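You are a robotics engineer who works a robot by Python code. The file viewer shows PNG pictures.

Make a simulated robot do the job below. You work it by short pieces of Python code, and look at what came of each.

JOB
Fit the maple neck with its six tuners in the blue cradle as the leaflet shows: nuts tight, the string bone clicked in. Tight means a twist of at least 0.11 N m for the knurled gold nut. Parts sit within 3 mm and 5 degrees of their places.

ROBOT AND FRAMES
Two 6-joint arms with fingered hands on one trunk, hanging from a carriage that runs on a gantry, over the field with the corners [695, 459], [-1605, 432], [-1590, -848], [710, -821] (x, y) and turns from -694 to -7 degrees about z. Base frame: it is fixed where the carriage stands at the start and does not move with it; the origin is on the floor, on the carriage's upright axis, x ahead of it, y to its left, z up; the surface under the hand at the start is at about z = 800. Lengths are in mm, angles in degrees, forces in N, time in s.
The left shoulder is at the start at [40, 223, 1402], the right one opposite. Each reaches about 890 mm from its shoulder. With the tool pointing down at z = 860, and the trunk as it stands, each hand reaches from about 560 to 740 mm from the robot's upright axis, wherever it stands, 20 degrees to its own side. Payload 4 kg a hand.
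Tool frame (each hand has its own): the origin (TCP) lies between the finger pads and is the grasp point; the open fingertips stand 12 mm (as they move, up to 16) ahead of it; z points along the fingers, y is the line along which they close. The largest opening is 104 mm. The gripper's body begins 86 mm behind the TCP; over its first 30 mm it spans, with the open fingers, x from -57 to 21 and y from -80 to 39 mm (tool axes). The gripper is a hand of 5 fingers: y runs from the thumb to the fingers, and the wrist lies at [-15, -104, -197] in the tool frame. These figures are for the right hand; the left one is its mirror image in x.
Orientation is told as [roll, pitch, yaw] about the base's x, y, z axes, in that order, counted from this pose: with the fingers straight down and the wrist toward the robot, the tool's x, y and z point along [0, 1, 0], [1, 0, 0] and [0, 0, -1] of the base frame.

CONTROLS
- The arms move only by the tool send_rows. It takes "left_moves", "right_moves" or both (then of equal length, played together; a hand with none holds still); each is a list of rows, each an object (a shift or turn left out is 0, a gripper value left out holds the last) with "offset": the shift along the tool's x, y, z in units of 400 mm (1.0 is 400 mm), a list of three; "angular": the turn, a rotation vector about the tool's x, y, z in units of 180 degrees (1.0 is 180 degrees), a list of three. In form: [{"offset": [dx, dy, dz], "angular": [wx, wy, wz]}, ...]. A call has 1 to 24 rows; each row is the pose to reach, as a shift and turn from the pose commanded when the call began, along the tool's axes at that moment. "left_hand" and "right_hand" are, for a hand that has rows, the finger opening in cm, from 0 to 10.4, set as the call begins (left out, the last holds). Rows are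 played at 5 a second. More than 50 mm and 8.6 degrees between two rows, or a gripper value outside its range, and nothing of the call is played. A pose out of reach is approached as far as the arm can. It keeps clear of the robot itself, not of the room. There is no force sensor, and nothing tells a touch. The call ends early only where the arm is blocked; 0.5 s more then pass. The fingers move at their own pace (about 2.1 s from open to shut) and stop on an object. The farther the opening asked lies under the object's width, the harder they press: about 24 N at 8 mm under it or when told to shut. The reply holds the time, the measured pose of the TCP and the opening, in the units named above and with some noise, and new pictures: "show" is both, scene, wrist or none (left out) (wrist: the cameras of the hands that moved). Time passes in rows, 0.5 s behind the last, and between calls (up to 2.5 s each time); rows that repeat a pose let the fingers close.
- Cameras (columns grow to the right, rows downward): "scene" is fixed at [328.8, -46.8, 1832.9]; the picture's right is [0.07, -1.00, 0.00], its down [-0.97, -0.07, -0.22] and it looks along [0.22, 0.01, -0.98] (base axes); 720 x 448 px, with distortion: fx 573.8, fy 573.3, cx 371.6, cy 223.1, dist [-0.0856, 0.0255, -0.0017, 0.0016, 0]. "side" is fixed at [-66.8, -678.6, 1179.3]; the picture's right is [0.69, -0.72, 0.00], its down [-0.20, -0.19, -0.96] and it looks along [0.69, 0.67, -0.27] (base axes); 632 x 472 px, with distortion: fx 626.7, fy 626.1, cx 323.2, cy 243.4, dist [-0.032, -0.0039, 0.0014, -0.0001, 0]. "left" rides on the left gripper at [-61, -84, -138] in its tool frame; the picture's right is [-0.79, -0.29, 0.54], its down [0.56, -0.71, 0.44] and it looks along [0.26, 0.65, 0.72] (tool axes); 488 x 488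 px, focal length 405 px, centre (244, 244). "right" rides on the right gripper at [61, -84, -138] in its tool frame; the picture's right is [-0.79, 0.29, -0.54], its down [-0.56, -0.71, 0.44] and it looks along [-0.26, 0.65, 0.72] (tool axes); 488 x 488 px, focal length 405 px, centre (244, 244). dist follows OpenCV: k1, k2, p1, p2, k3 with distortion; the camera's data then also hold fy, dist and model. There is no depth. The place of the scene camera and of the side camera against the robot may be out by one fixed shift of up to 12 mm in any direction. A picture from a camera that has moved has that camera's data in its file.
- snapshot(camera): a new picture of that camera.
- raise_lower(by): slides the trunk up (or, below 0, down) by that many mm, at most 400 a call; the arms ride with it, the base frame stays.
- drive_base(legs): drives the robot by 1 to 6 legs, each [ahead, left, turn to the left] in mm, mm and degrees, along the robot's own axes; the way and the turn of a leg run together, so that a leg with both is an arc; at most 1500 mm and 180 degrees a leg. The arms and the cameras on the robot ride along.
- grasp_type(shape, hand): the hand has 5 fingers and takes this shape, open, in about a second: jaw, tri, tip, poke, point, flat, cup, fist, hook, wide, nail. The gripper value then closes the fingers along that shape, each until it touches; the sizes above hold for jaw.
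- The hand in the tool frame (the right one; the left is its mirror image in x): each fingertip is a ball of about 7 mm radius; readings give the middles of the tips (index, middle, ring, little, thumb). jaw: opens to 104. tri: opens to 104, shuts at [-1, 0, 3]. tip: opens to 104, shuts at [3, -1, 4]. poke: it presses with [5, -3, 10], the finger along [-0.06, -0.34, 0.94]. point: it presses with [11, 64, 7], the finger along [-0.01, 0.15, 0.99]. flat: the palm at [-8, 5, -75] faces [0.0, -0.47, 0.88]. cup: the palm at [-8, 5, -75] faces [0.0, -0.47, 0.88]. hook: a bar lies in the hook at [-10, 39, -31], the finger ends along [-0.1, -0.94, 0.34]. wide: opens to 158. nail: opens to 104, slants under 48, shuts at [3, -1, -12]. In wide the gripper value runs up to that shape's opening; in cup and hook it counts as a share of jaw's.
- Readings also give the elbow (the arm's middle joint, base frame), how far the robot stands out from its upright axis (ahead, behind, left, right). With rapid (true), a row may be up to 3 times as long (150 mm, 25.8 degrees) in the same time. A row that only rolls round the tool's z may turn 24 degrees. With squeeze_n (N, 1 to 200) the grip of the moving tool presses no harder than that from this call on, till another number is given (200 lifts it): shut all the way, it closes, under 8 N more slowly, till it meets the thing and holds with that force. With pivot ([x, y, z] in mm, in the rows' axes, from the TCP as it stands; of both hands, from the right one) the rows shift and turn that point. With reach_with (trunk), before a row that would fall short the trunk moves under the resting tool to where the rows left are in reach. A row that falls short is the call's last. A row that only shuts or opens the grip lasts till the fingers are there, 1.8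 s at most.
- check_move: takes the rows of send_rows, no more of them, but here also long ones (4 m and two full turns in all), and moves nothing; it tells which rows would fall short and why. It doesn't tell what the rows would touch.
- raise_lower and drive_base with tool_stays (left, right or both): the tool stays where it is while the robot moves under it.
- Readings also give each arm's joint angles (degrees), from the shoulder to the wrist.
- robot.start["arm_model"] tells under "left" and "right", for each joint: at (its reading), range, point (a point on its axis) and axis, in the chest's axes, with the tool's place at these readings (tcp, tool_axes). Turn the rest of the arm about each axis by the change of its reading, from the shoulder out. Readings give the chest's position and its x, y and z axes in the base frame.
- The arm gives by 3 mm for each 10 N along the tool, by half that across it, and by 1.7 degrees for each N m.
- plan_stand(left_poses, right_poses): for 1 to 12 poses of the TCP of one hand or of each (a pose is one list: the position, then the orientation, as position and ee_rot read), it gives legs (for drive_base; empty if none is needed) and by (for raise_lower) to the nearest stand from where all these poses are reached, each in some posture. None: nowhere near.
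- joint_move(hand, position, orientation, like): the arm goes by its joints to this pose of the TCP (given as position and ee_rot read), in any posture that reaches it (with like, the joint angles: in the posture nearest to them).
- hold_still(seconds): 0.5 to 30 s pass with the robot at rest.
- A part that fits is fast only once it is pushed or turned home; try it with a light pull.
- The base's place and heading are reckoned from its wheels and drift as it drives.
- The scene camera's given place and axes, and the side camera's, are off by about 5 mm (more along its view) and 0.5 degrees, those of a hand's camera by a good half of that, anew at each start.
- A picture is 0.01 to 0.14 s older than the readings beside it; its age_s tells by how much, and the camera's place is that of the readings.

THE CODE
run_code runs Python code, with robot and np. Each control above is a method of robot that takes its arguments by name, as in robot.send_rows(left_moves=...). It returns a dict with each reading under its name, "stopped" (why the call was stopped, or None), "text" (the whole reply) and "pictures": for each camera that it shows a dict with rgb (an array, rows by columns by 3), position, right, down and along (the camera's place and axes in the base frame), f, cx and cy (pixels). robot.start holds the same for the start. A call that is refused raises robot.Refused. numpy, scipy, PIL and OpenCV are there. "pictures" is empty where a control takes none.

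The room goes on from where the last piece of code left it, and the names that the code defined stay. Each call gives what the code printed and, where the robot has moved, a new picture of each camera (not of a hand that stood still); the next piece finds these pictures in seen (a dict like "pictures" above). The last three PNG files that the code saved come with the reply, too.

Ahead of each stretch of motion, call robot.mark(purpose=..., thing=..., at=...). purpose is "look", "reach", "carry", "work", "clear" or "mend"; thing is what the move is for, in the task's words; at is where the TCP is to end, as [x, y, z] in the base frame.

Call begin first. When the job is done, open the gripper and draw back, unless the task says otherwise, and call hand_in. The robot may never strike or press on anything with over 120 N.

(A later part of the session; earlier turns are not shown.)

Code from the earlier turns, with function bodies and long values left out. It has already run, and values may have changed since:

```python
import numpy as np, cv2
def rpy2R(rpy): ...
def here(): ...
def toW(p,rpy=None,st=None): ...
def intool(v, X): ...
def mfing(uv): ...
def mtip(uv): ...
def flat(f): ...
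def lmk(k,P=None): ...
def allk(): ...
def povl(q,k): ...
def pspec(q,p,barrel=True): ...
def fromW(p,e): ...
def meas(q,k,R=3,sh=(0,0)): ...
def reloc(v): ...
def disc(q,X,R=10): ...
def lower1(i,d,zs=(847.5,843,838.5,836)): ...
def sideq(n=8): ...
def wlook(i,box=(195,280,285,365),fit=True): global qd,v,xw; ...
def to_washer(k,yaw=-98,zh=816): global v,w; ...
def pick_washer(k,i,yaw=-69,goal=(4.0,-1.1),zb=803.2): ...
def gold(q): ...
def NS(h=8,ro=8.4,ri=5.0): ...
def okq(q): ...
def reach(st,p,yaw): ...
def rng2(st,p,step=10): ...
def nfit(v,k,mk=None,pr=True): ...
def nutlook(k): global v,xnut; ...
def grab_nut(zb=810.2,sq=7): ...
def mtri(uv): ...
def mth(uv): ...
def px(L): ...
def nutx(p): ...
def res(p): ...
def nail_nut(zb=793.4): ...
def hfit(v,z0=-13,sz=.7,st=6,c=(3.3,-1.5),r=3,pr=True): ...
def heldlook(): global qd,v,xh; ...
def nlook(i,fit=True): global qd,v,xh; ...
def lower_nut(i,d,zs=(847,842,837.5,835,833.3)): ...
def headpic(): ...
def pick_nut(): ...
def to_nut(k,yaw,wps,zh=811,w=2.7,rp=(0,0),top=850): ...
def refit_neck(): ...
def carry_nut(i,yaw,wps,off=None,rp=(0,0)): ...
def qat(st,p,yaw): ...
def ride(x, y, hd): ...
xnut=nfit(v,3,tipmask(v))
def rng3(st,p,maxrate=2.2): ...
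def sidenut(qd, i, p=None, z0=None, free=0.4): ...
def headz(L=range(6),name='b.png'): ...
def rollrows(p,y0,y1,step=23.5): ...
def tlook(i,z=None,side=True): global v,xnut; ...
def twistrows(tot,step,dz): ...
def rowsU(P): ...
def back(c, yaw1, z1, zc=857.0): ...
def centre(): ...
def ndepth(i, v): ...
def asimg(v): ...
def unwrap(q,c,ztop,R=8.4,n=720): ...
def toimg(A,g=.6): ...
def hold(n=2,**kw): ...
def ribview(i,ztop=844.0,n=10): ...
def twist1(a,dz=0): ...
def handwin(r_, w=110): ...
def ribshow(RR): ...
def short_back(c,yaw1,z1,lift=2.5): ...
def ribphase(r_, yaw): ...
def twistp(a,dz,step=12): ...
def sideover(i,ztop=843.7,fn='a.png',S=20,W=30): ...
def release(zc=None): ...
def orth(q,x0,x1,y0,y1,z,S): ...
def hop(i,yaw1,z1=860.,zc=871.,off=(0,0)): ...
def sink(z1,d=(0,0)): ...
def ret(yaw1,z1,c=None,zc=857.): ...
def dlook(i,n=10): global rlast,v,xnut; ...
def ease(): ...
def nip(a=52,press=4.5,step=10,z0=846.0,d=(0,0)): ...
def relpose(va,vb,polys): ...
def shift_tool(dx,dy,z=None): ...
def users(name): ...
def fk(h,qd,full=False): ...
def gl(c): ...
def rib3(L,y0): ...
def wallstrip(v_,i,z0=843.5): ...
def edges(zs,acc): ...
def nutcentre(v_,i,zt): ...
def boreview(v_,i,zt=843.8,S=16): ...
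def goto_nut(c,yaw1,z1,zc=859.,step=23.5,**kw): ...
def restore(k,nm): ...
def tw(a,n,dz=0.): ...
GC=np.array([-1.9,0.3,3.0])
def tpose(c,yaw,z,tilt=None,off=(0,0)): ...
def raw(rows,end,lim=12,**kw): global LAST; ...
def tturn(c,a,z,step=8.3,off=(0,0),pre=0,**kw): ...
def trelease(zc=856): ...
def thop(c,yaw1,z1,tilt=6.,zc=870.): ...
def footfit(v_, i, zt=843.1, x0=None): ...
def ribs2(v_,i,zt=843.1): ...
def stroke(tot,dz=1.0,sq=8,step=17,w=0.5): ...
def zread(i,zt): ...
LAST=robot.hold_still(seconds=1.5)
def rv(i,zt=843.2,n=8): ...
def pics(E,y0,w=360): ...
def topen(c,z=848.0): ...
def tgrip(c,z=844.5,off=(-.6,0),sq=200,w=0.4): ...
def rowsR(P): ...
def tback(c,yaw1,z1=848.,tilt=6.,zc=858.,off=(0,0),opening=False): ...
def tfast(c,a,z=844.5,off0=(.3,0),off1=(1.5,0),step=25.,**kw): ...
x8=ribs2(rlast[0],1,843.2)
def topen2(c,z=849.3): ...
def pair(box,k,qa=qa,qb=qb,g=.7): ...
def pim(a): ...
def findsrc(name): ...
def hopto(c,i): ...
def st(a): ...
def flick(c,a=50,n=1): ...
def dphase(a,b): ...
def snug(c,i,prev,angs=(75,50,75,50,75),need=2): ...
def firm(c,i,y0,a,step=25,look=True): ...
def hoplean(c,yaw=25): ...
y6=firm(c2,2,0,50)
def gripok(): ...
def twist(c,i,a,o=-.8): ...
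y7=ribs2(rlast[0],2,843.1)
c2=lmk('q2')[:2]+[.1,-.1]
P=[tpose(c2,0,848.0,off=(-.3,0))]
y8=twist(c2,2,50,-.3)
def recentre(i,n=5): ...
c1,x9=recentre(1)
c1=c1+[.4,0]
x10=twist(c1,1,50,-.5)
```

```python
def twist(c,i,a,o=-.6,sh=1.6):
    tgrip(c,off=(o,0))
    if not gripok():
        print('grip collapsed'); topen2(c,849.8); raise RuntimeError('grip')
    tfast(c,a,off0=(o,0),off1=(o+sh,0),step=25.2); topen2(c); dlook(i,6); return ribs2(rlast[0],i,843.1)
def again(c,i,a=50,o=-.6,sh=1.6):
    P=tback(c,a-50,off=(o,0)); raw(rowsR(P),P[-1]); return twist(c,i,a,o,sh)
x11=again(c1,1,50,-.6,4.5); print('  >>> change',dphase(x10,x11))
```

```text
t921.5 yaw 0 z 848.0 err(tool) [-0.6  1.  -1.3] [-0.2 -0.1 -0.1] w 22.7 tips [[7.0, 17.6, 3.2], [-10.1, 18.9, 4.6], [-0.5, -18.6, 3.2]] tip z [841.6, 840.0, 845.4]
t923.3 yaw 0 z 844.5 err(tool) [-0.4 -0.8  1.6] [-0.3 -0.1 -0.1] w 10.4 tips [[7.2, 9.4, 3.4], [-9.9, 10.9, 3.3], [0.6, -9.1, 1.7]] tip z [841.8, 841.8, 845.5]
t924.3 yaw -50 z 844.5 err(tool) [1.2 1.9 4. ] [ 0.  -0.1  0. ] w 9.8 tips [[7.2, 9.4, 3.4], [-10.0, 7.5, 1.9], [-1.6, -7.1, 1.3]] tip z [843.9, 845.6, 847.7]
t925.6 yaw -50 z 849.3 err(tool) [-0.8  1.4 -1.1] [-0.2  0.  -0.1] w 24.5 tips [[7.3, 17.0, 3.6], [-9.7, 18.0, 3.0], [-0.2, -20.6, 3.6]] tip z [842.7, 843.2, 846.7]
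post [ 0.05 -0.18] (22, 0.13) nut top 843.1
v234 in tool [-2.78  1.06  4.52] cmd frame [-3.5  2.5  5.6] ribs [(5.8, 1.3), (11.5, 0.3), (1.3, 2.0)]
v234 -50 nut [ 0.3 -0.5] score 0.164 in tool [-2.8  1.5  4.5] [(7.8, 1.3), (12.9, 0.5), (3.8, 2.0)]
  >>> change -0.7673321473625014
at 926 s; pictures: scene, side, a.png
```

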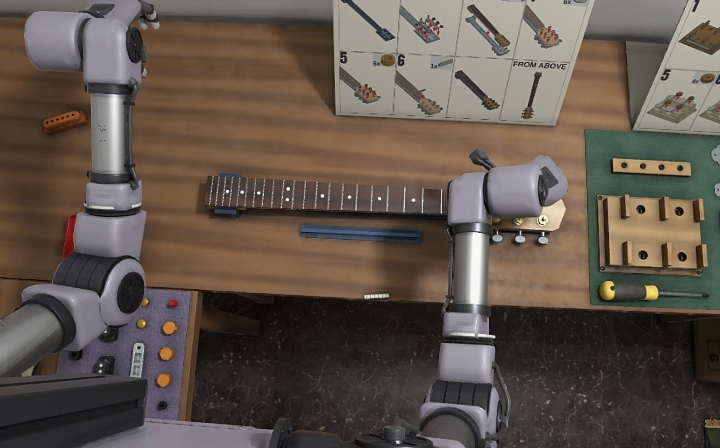

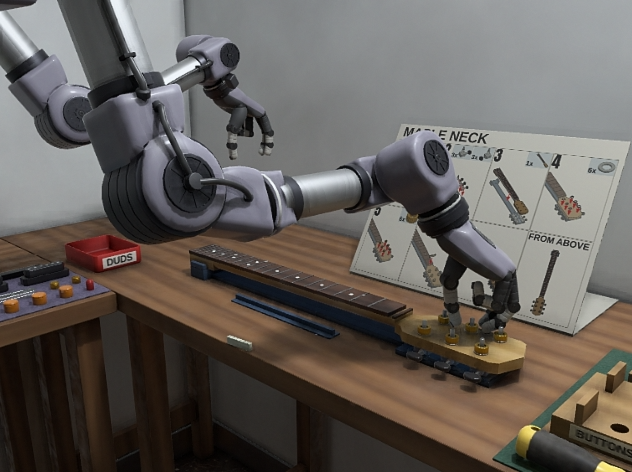

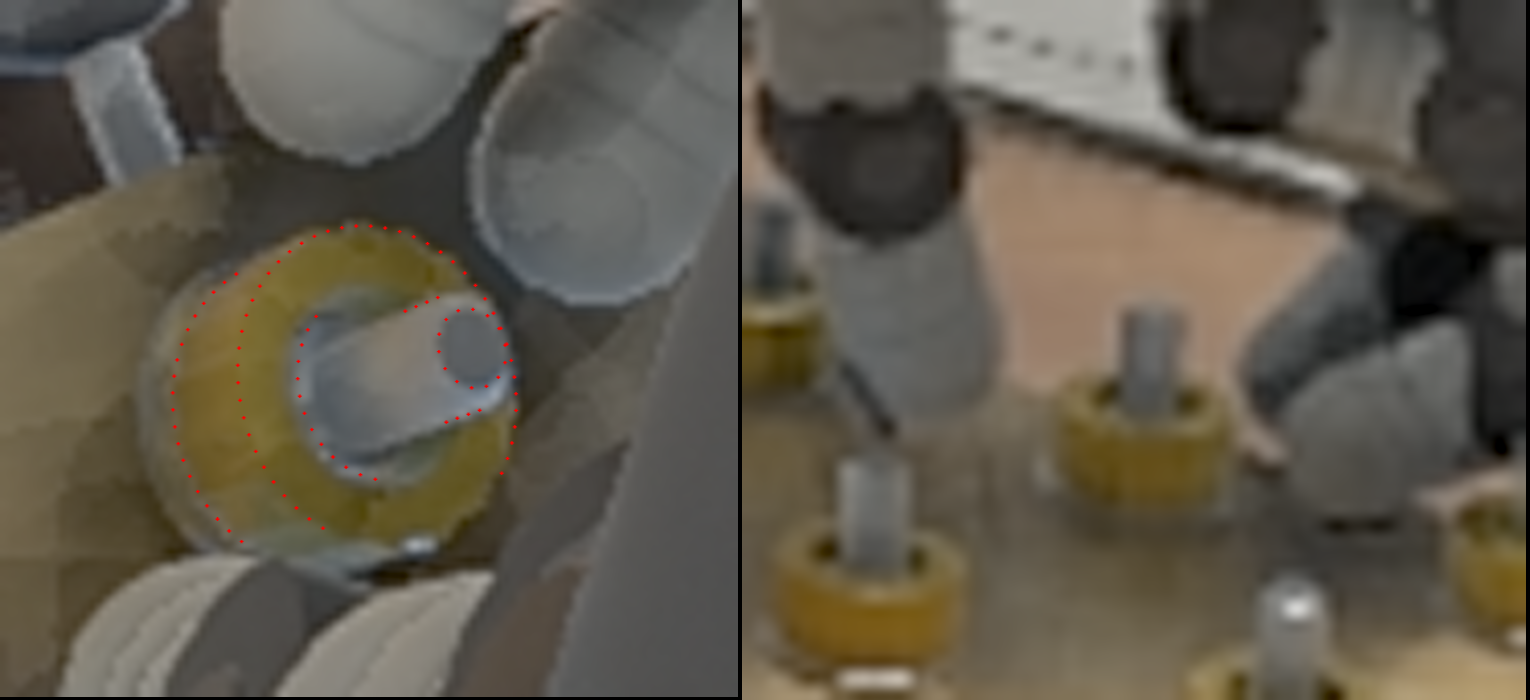

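```python
def hoplean(c,yaw=0,z=846.8):
    robot.mark(purpose="reach",thing="knurled gold nut",at=[float(c[0]),float(c[1]),z])
    P=thop(c,yaw,z,tilt=6.); raw(rowsR(P),P[-1])
    robot.mark(purpose="work",thing="knurled gold nut",at=[float(c[0]),float(c[1]),845])
def tgrip(c,z=844.5,off=(-.6,0),sq=200,w=0.4):
    g=here(); P=[tpose(c,g[5],zz,off=off) for zz in (846,845.3,z,z)]; return raw(rowsR(P),P[-1],right_hand=w,squeeze_n=sq)
def again(c,i,a=50,o=-.6,sh=1.6):
    P=tback(c,a-50,z1=846.8,off=(o,0)); raw(rowsR(P),P[-1]); return twist(c,i,a,o,sh)
c0=lmk('q0')[:2]+[-.2,-.1]
hoplean(c0); c0,u0=recentre(0)
```

```text
t927.7 yaw 0 z 846.8 err(tool) [-0.9  0.5 -1.5] [-0.3  0.1  0.1] w 22.9 tips [[6.7, 17.9, 4.1], [-9.7, 18.0, 3.0], [0.1, -19.1, 2.7]] tip z [839.4, 840.4, 844.6]
post [0.43 0.08] (23, 0.19) nut top 843.4
v235 in tool [-2.83 -0.19  0.99] cmd frame [-3.7  0.3  2.4] ribs [(16.0, 2.5), (3.3, 1.5), (11.4, 1.8)]
v235 0 nut [0.8 0. ] score 0.204 in tool [-2.9  0.2  1.2] [(17.0, 2.5), (4.5, 1.5), (13.2, 1.8)]
centre - post [-0.3 -1.5]
at 928 s; pictures: scene, right, side, a.png
```

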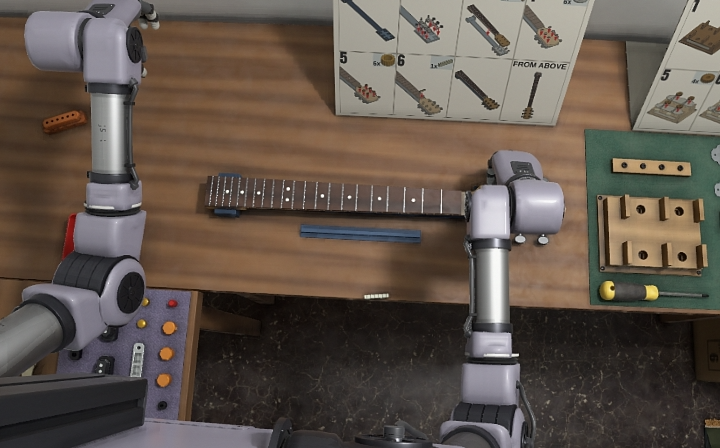

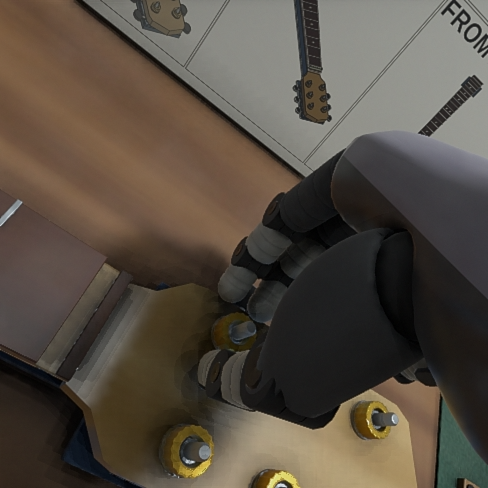

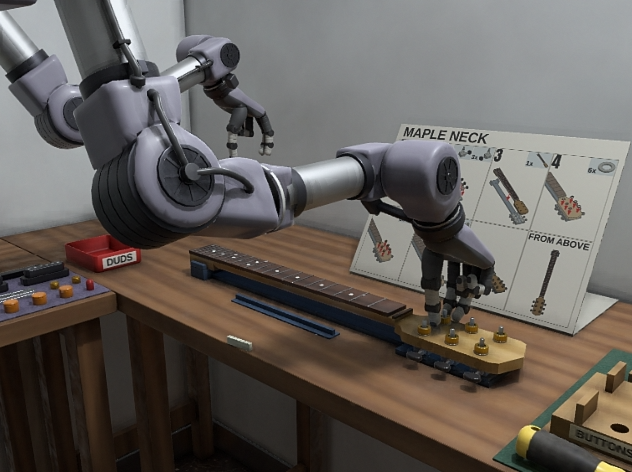

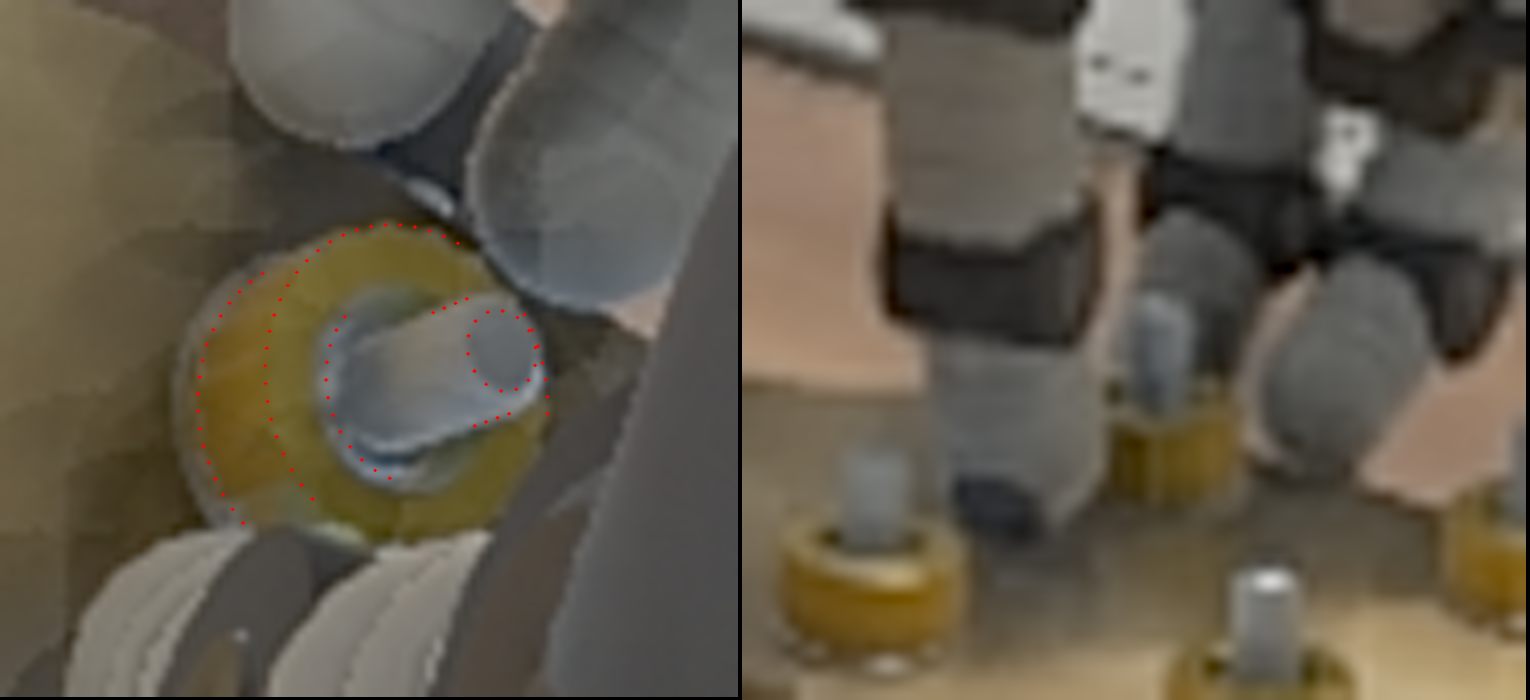

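```python
c0=c0+[.1,.3]
u1=twist(c0,0,50,-.6,2.0); print('  >>> change',dphase(u0,u1))
u2=again(c0,0,50,-.6,2.0); print('  >>> change',dphase(u1,u2))
```

```text
t929.9 yaw 0 z 844.5 err(tool) [2.2 0.1 2.3] [-0.3  0.1  0. ] w 9.7 tips [[6.5, 8.4, 2.0], [-10.0, 9.1, 2.7], [0.1, -7.1, 0.9]] tip z [843.9, 843.2, 846.6]
t930.8 yaw -50 z 844.5 err(tool) [2.5 0.1 2.2] [ 0.6 -0.1  0.4] w 9.0 tips [[6.2, 7.4, 2.3], [-10.4, 11.5, 2.8], [-2.6, -5.8, 0.9]] tip z [843.6, 842.7, 846.4]
t932.0 yaw -50 z 849.3 err(tool) [ 0.8  1.2 -0.6] [0.2 0.1 0.1] w 22.8 tips [[6.8, 18.0, 4.2], [-10.0, 18.5, 3.8], [0.5, -20.3, 3.0]] tip z [842.5, 842.9, 847.7]
post [ 0.47 -0.24] (25, 0.14) nut top 843.1
v236 in tool [-2.84 -0.31  3.55] cmd frame [-2.1  0.9  4.1] ribs [(1.1, 0.8), (11.2, 1.5), (17.3, 2.8)]
v236 -50 nut [ 0.5 -0.4] score 0.19 in tool [-2.9 -0.2  3.5] [(1.7, 0.8), (11.5, 1.6), (17.9, 2.8)]
  >>> change 4.699999999999999
t933.8 yaw 0 z 846.8 err(tool) [-1.2 -0.5 -0.6] [-0.1  0.1 -0.1] w 22.7 tips [[6.8, 18.0, 4.2], [-10.6, 19.1, 4.4], [0.6, -18.6, 3.1]] tip z [840.2, 839.9, 845.2]
t935.7 yaw 0 z 844.5 err(tool) [-0.3  1.5  2.5] [ 0.   0.1 -0.1] w 7.5 tips [[5.4, 6.5, 3.0], [-10.2, 10.4, 2.9], [1.0, -6.9, 0.8]] tip z [843.1, 842.8, 846.7]
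t936.7 yaw -50 z 844.5 err(tool) [3.6 1.5 4.3] [ 0.3 -0.3  0.2] w 8.8 tips [[6.4, 6.0, 2.5], [-9.3, 11.0, 3.5], [-3.6, -7.0, 0.7]] tip z [845.5, 844.0, 848.6]
t937.9 yaw -50 z 849.3 err(tool) [-1.1  1.4 -1.3] [-0.2 -0.1  0.1] w 24.6 tips [[7.2, 18.1, 4.4], [-10.1, 18.1, 3.8], [-0.3, -19.6, 3.1]] tip z [841.6, 842.2, 846.9]
post [-1.51 -2.25] (16, 0.15) nut top 843.0
v237 in tool [-2.36  0.18  4.15] cmd frame [-3.4  1.6  5.4] ribs [(16.4, 2.2), (6.3, 0.5), (13.2, 2.5)]
v237 -50 nut [-1.8 -1.9] score 0.192 in tool [-2.4 -0.3  4.1] [(14.2, 1.5), (5.9, 0.5), (10.7, 2.5)]
  >>> change -7.252705511652327
at 938 s; pictures: scene, right, side, a.png
```

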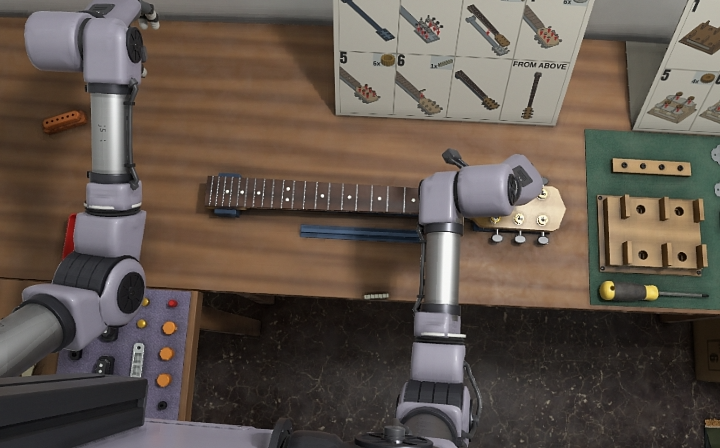

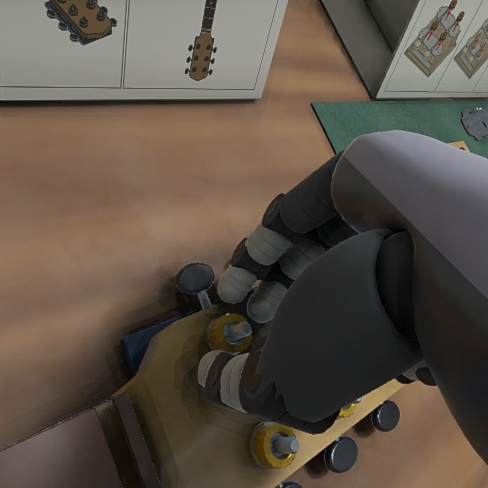

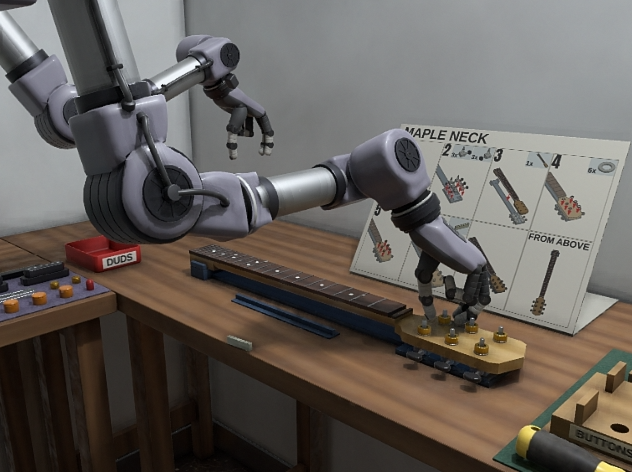

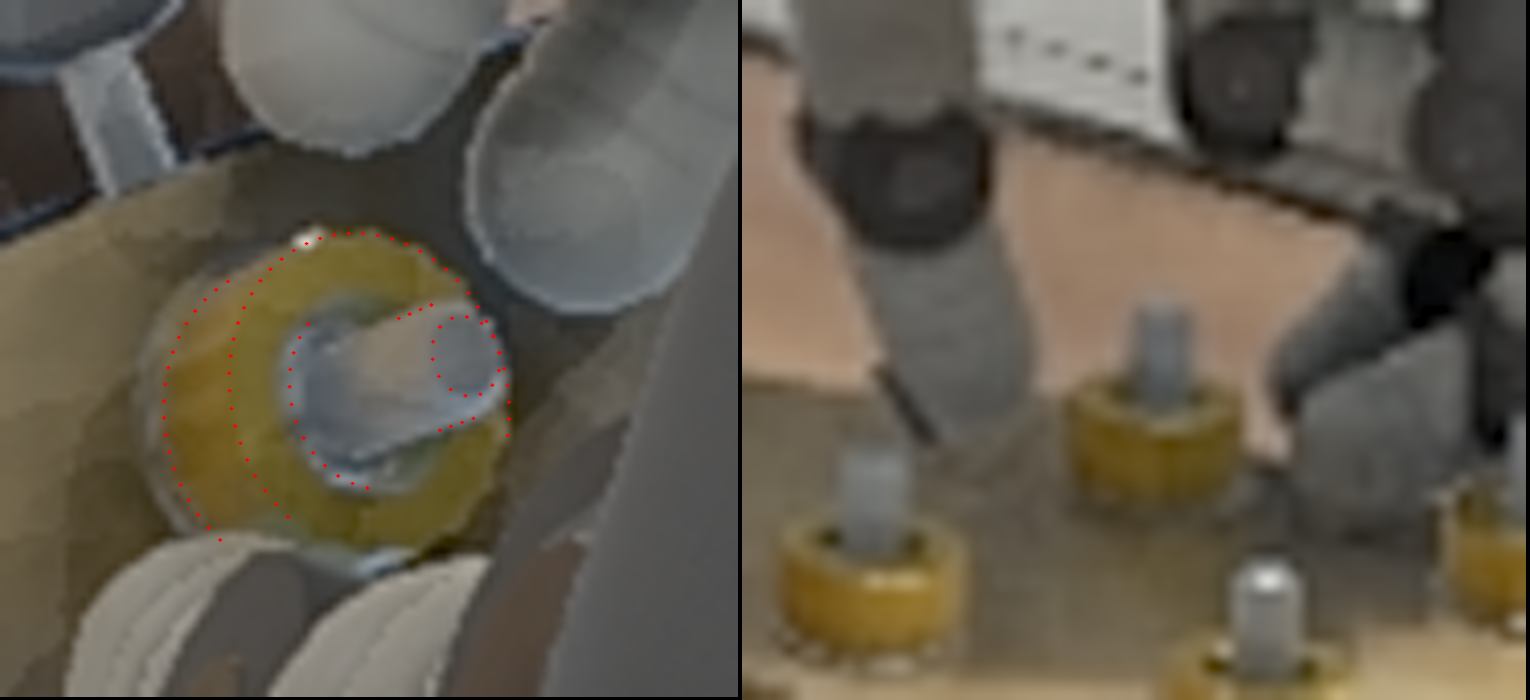

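```python
u3=again(c0,0,50,-.3,3.0); print('  >>> change',dphase(u2,u3), dphase((u2[0],)+u2[1:],u3))
```

```text
t939.6 yaw 0 z 846.8 err(tool) [-0.7  0.8 -1.2] [0.  0.1 0. ] w 25.0 tips [[7.2, 18.1, 4.4], [-10.1, 18.1, 3.8], [0.2, -19.5, 2.7]] tip z [839.2, 839.8, 844.9]
t942.1 yaw 0 z 844.5 err(tool) [-1.1  0.5  2.6] [0. 0. 0.] w 9.3 tips [[6.1, 9.5, 3.8], [-9.8, 9.6, 0.6], [-0.5, -7.3, 0.8]] tip z [842.2, 845.4, 847.0]
t943.0 yaw -50 z 844.5 err(tool) [3.2 0.7 2.6] [ 0.2 -0.1  0.3] w 8.7 tips [[5.8, 6.2, 2.6], [-9.5, 9.7, 1.8], [-3.7, -7.1, 0.3]] tip z [843.8, 844.2, 847.4]
t944.2 yaw -50 z 849.3 err(tool) [ 0.5  2.9 -1.9] [-0.4  0.   0.3] w 23.3 tips [[6.6, 18.8, 4.1], [-10.1, 16.9, 4.5], [0.1, -20.2, 2.6]] tip z [841.1, 840.9, 846.6]
post [-1.51 -2.19] (23, 0.14) nut top 843.0
v238 in tool [-2.14  0.31  3.88] cmd frame [-1.6  3.2  5.8] ribs [(13.8, 2.1), (4.9, 0.2), (11.2, 2.7)]
v238 -50 nut [-1.4 -2.1] score 0.207 in tool [-2.   0.3  3.8] [(13.6, 2.2), (5.7, 0.1), (11.8, 2.6)]
  >>> change 0.6215028007808865 0.6215028007808865
at 944 s; pictures: scene, side, a.png
```

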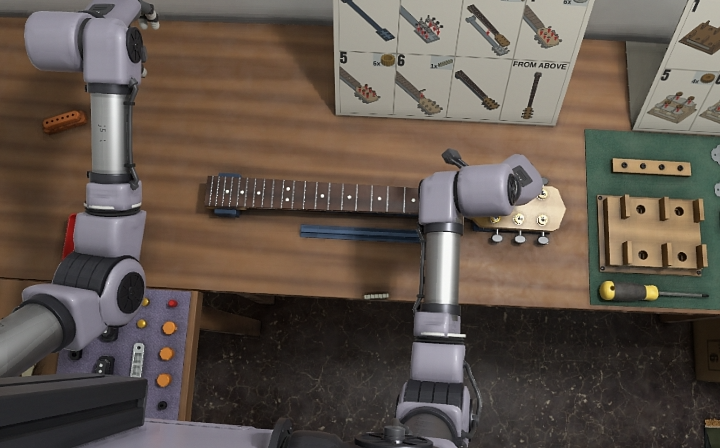

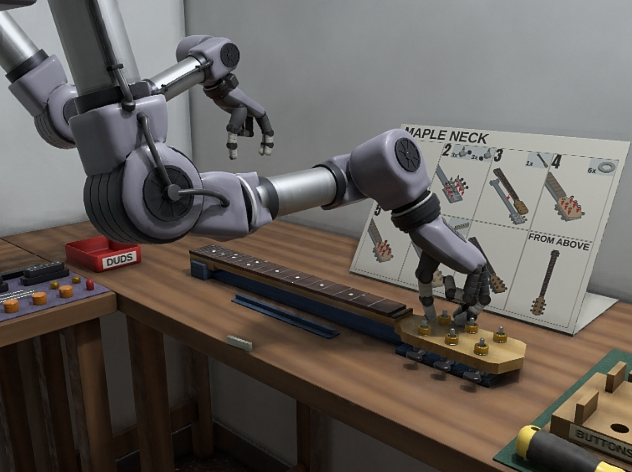

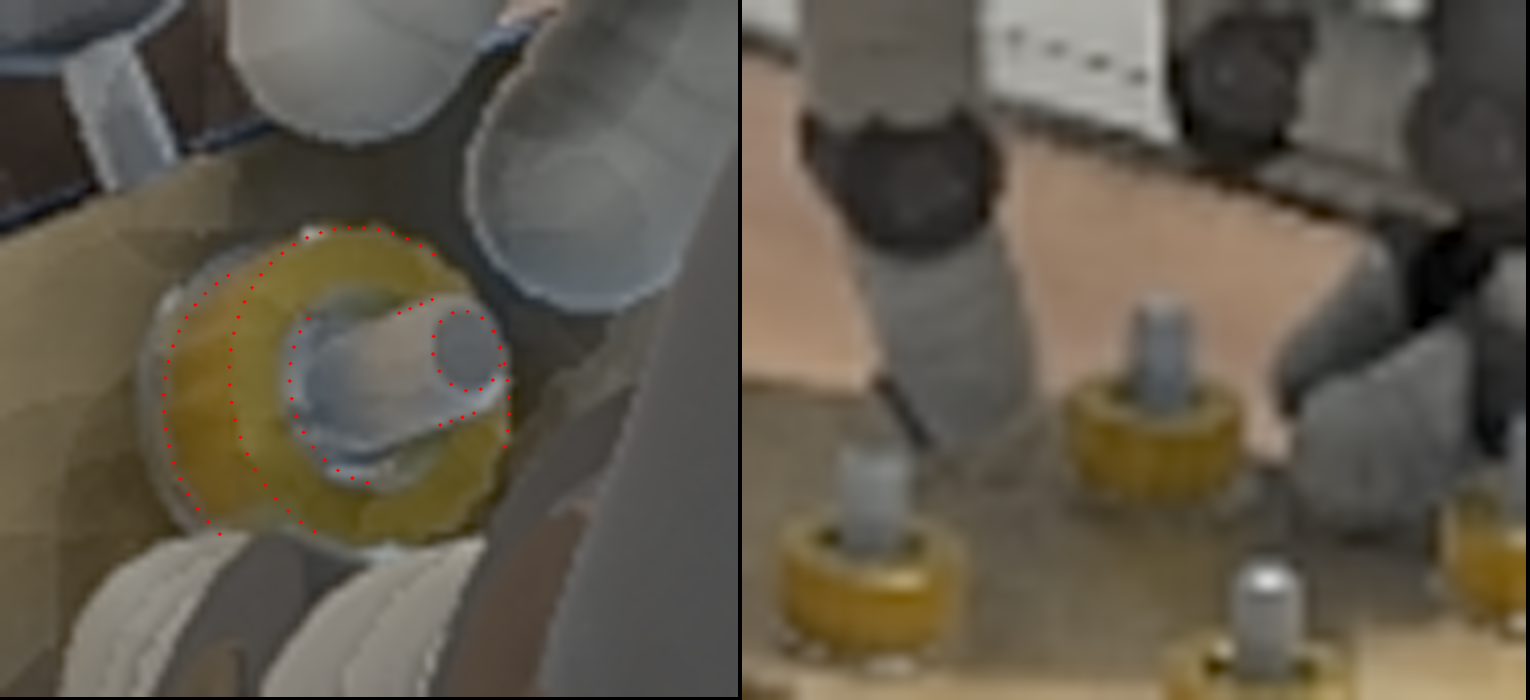

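```python
c3=lmk('q3')[:2]+[-.2,-.8]
hoplean(c3,0,846.2); c3,t0=recentre(3)
```

```text
t946.3 yaw 0 z 846.2 err(tool) [-0.5  2.1  0.5] [ 0.1 -0.2  0.3] w 23.3 tips [[6.4, 17.5, 3.1], [-10.1, 16.9, 4.5], [0.1, -20.2, 2.6]] tip z [841.6, 840.3, 846.0]
post [ 0.56 -1.27] (23, 0.15) nut top 843.1
v239 in tool [-2.12 -2.22  3.85] cmd frame [-2.6 -0.2  3.3] ribs [(7.8, 1.9), (11.7, 0.8), (6.6, 1.6)]
v239 0 nut [ 0.8 -1.1] score 0.171 in tool [-2.  -2.   3.8] [(8.2, 2.3), (13.8, 0.7), (8.6, 1.5)]
centre - post [-1.6 -1.2]
at 946 s; pictures: scene, right, side, a.png
```

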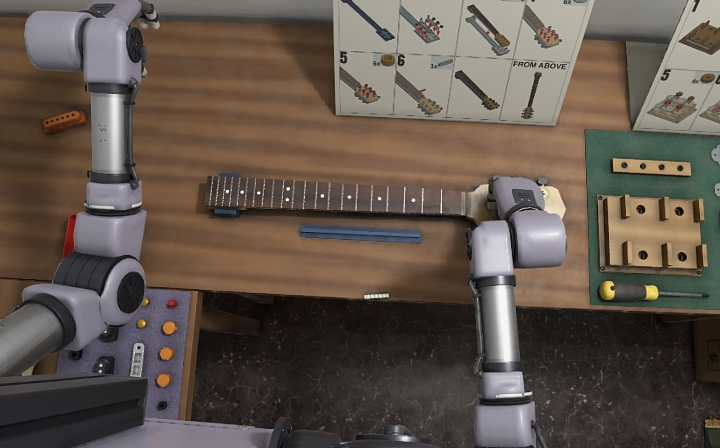

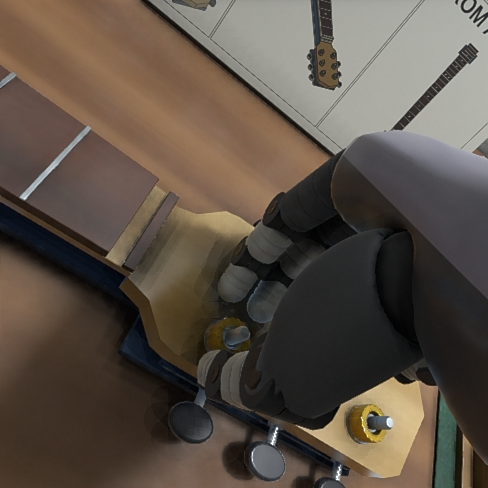

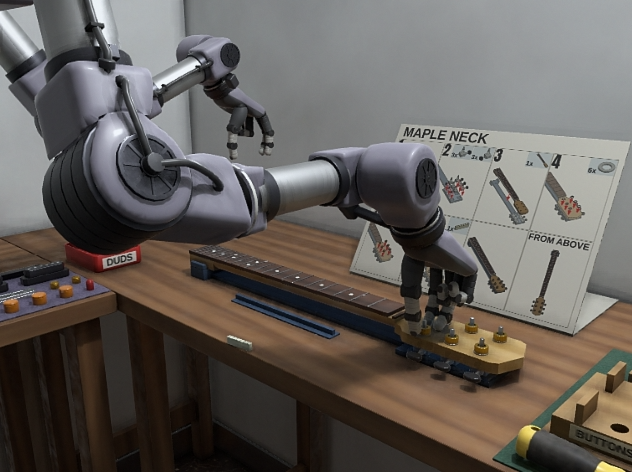

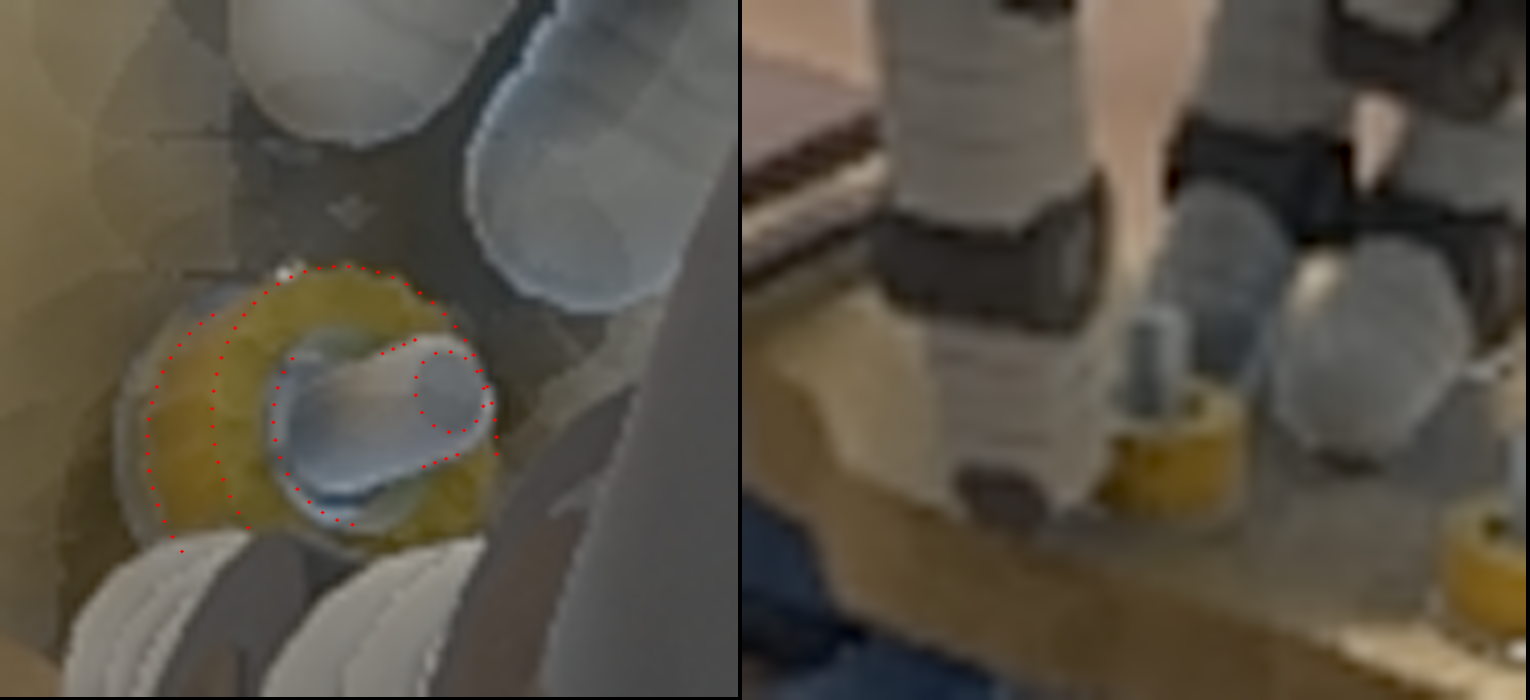

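```python
c3=c3+[.6,.2]
t1=twist(c3,3,50,-.5,2.0); print('  >>> change',dphase(t0,t1))
def again(c,i,a=50,o=-.6,sh=1.6,z1=846.8):
    P=tback(c,a-50,z1=z1,off=(o,0)); raw(rowsR(P),P[-1]); return twist(c,i,a,o,sh)
t2=again(c3,3,50,-.5,2.0); print('  >>> change',dphase(t1,t2))
```

```text
t948.2 yaw 0 z 844.5 err(tool) [-2.4  0.9  5.1] [-0.2 -0.1  0.2] w 5.8 tips [[5.9, 7.6, 3.3], [-10.8, 4.7, 1.8], [1.2, -6.1, 1.5]] tip z [845.4, 847.2, 848.6]
t949.1 yaw -50 z 844.5 err(tool) [0.8 2.6 3.8] [ 0.  -0.2  0.1] w 5.1 tips [[6.2, 8.8, 3.2], [-10.0, 7.1, 4.0], [0.0, -8.0, 1.8]] tip z [843.9, 843.3, 847.0]
t950.4 yaw -50 z 849.3 err(tool) [ 0.2  1.1 -0.5] [-0.2 -0.1  0.1] w 21.1 tips [[6.7, 18.0, 3.1], [-9.4, 17.9, 3.6], [0.4, -18.0, 3.3]] tip z [843.7, 843.2, 847.3]
post [-0.13 -0.05] (22, 0.12) nut top 843.1
v240 in tool [-1.51  1.09  3.97] cmd frame [-1.3  2.1  4.5] ribs [(10.9, 1.8), (17.8, 0.3), (6.1, 2.2)]
v240 -50 nut [-0.1 -0.3] score 0.186 in tool [-1.6  1.3  4. ] [(12.3, 1.9), (17.9, 0.2), (6.7, 2.3)]
  >>> change 0.7321509200375006
t952.3 yaw 0 z 846.8 err(tool) [-0.6  2.3  0.1] [-0.1 -0.2 -0.1] w 23.1 tips [[6.7, 18.0, 3.1], [-10.1, 17.5, 3.3], [0.2, -19.5, 2.5]] tip z [841.7, 841.6, 846.3]
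t954.2 yaw 0 z 844.5 err(tool) [-0.1  4.3  3.8] [-0.2 -0.1  0. ] w 5.7 tips [[6.0, 5.1, 3.8], [-9.7, 8.6, 3.5], [1.1, -7.8, 1.5]] tip z [843.5, 843.4, 847.1]
t955.3 yaw -50 z 844.5 err(tool) [1.9 1.7 4.8] [0.3 0.  0.1] w 4.9 tips [[5.6, 5.8, 3.2], [-10.3, 8.8, 4.9], [0.1, -8.8, 1.6]] tip z [845.3, 843.3, 848.4]
t956.6 yaw -50 z 849.3 err(tool) [-0.4  1.6 -0.8] [-0.2 -0.1 -0.1] w 21.0 tips [[6.5, 19.0, 4.1], [-10.4, 18.5, 3.4], [0.0, -19.3, 2.3]] tip z [842.2, 843.0, 848.0]
post [-0.55 -0.14] (22, 0.11) nut top 843.1
v241 in tool [-2.19  0.43  4.52] cmd frame [-2.6  2.1  5.3] ribs [(0.1, 3.3), (12.8, 0.8), (16.1, 2.3)]
v241 -50 nut [-0.3 -0.5] score 0.185 in tool [-2.2  0.9  4.5] [(2.7, 3.6), (14.5, 0.5), (18.6, 2.1)]
  >>> change -8.661065155508402
at 957 s; pictures: scene, right, side, a.png
```

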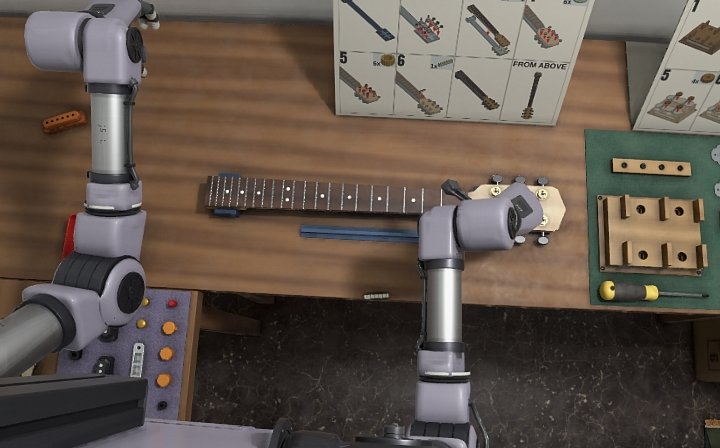

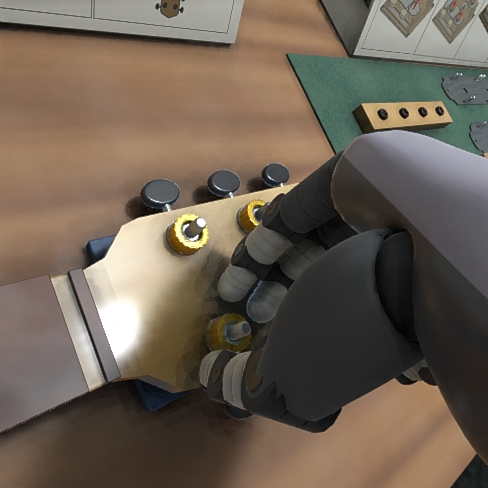

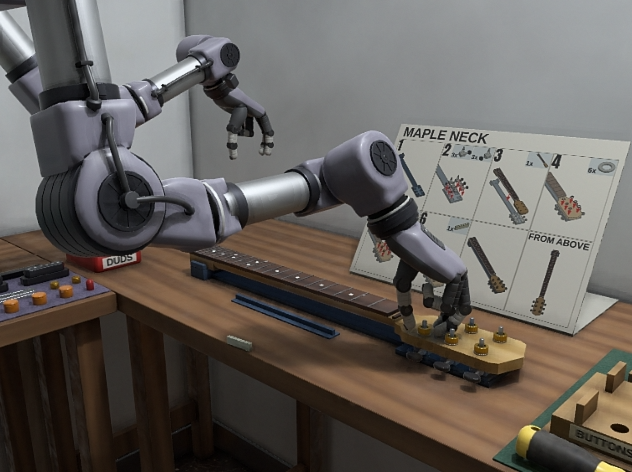

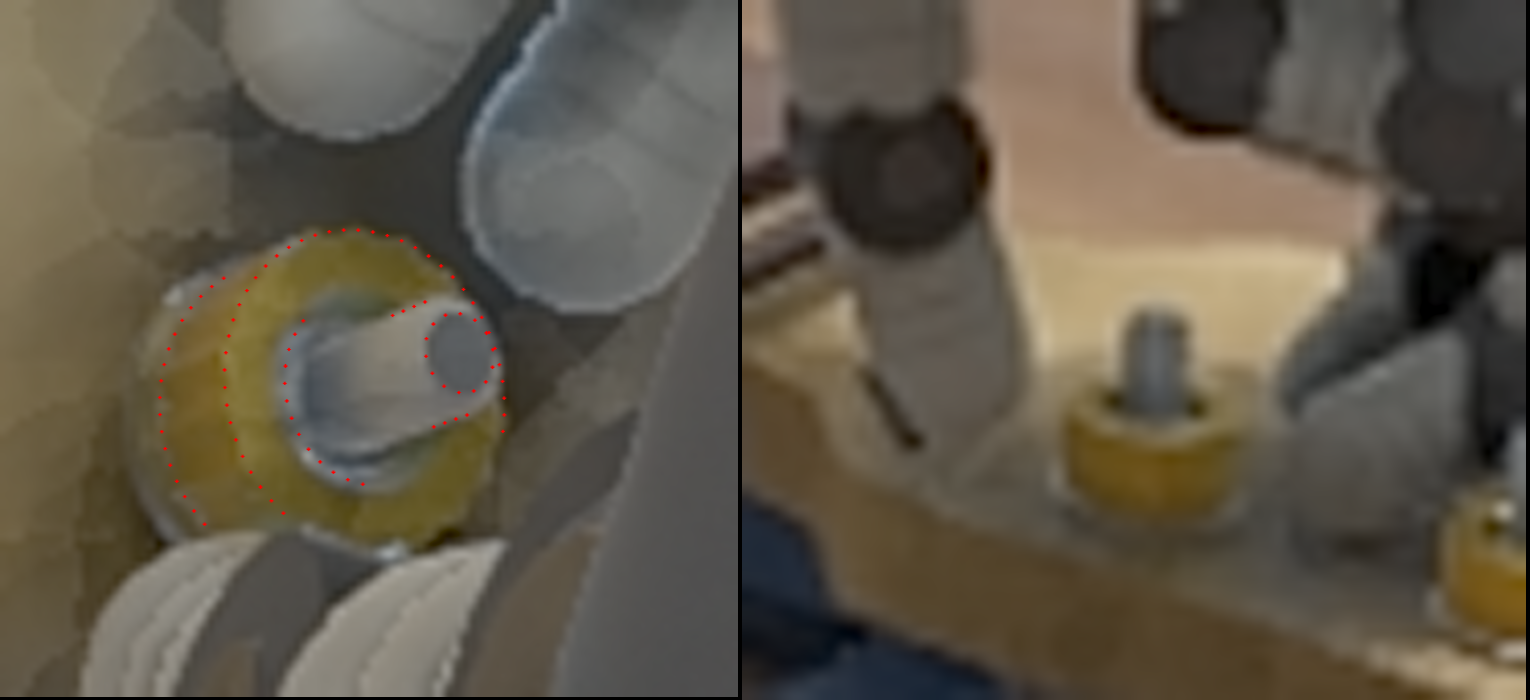

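```python
TILT=4.
def again(c,i,a=50,o=-.6,sh=1.6,z1=846.3):
    P=tback(c,a-50,z1=z1,tilt=TILT,off=(o,0)); raw(rowsR(P),P[-1]); return twist(c,i,a,o,sh)
def tgrip(c,z=844.0,off=(-.6,0),sq=200,w=0.4):
    g=here(); P=[tpose(c,g[5],zz,off=off) for zz in (845.3,844.6,z,z)]; return raw(rowsR(P),P[-1],right_hand=w,squeeze_n=sq)
def twist(c,i,a,o=-.6,sh=1.6):
    tgrip(c,off=(o,0))
    if not gripok():
        print('grip collapsed'); topen2(c,849.8); raise RuntimeError('grip')
    tfast(c,a,z=844.,off0=(o,0),off1=(o+sh,0),step=25.2); topen2(c); dlook(i,6); return ribs2(rlast[0],i,843.1)
c3=c3+[-.5,0]
t3=again(c3,3,50,-.5,2.0); print('  >>> change',dphase(t2,t3))
```

```text
t958.5 yaw 0 z 846.3 err(tool) [-0.   3.6  1.1] [ 0.2 -0.2  0.1] w 20.6 tips [[6.7, 18.3, 4.2], [-10.4, 18.5, 3.4], [0.0, -19.3, 2.3]] tip z [841.6, 842.4, 846.2]
t959.7 yaw 0 z 844.0 err(tool) [-1.3 -1.2  4.5] [0.1 0.4 0.4] w 7.0 tips [[6.8, 13.4, 4.8], [-9.5, 11.1, 4.6], [-0.5, -4.5, -0.5]] tip z [842.9, 843.2, 849.4]
t960.6 yaw -50 z 844.0 err(tool) [0.1 2.  5. ] [ 0.2 -0.1  0.1] w 6.3 tips [[5.6, 6.0, 1.3], [-9.5, 8.9, 2.4], [-3.3, -6.2, 1.5]] tip z [847.2, 845.9, 847.8]
t961.9 yaw -50 z 849.3 err(tool) [-1.4 -0.  -2. ] [-0.2  0.1  0. ] w 23.5 tips [[6.9, 20.7, 3.9], [-10.3, 18.5, 4.2], [0.4, -22.3, 3.9]] tip z [842.0, 841.8, 845.0]
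post [-0.12 -0.28] (19, 0.19) nut top 843.3
v242 in tool [-0.58  2.53  3.67] cmd frame [-2.   2.5  5.7] ribs [(17.6, 3.0), (2.5, 0.9), (15.0, 2.9)]
v242 -50 nut [ 0.  -0.7] score 0.204 in tool [-0.8  2.9  3.8] [(19.5, 2.9), (4.1, 0.6), (16.3, 2.8)]
  >>> change -2.7312802962245812
at 962 s; pictures: scene, side, a.png
```

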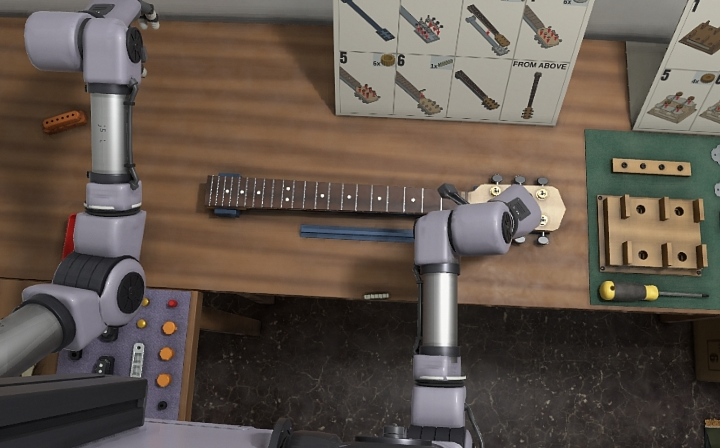

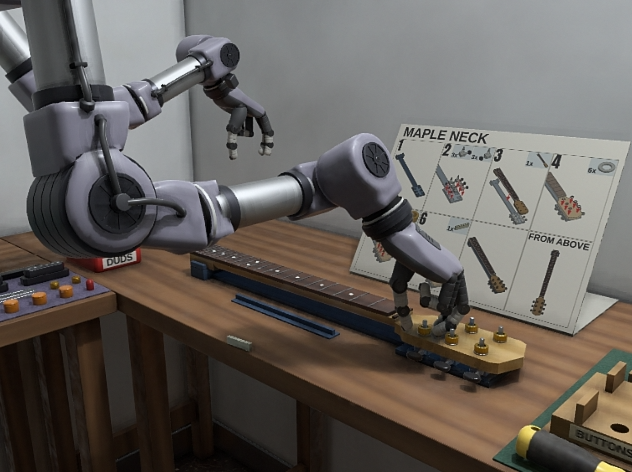

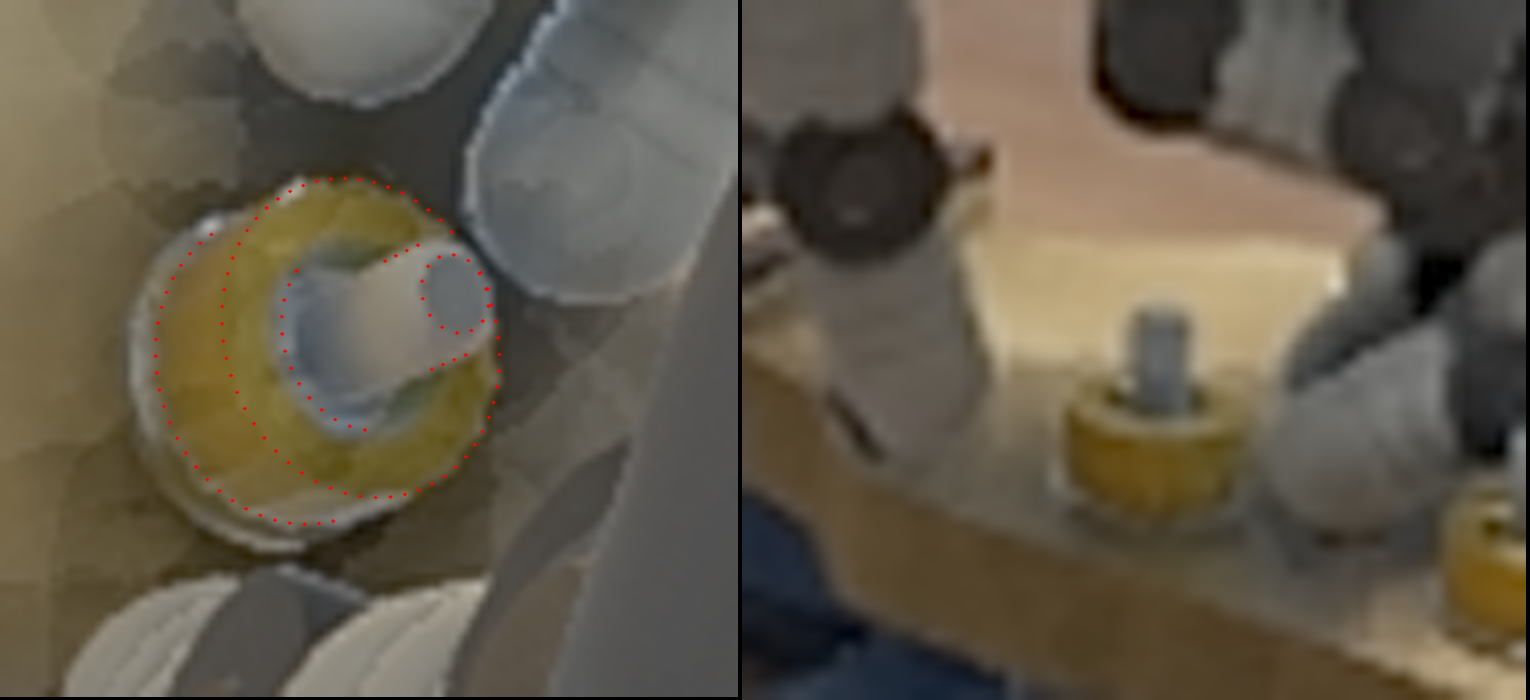

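```python
def preg(c,i,dx=(0,0),yaw=0,z1=846.3):
    P=tback(c+dx,yaw,z1=z1,tilt=TILT,off=(-.5,0)); raw(rowsR(P),P[-1]); dlook(i,4); r_=ribs2(rlast[0],i,843.1); return r_
c3=lmk('q3')[:2]+[-.6,-1.1]
t4=preg(c3,3,(-2.4,0))
```

```text
t963.8 yaw 0 z 846.3 err(tool) [-1.5  2.2  0.7] [-0.1 -0.3 -0.2] w 22.1 tips [[7.5, 18.1, 4.2], [-10.3, 18.5, 4.2], [-0.3, -18.9, 3.5]] tip z [841.3, 841.3, 844.6]
post [-0.25 -1.08] (14, 0.17) nut top 843.4
v243 in tool [-1.99  2.03  3.34] cmd frame [-3.5  4.2  2.7] ribs [(18.2, 1.5), (6.0, 0.3), (14.6, 1.7)]
v243 0 nut [-0.2 -1.1] score 0.191 in tool [-2.   2.1  3.6] [(17.5, 1.5), (5.3, 0.3), (14.2, 1.6)]
at 968 s; pictures: scene, right, side, a.png
```

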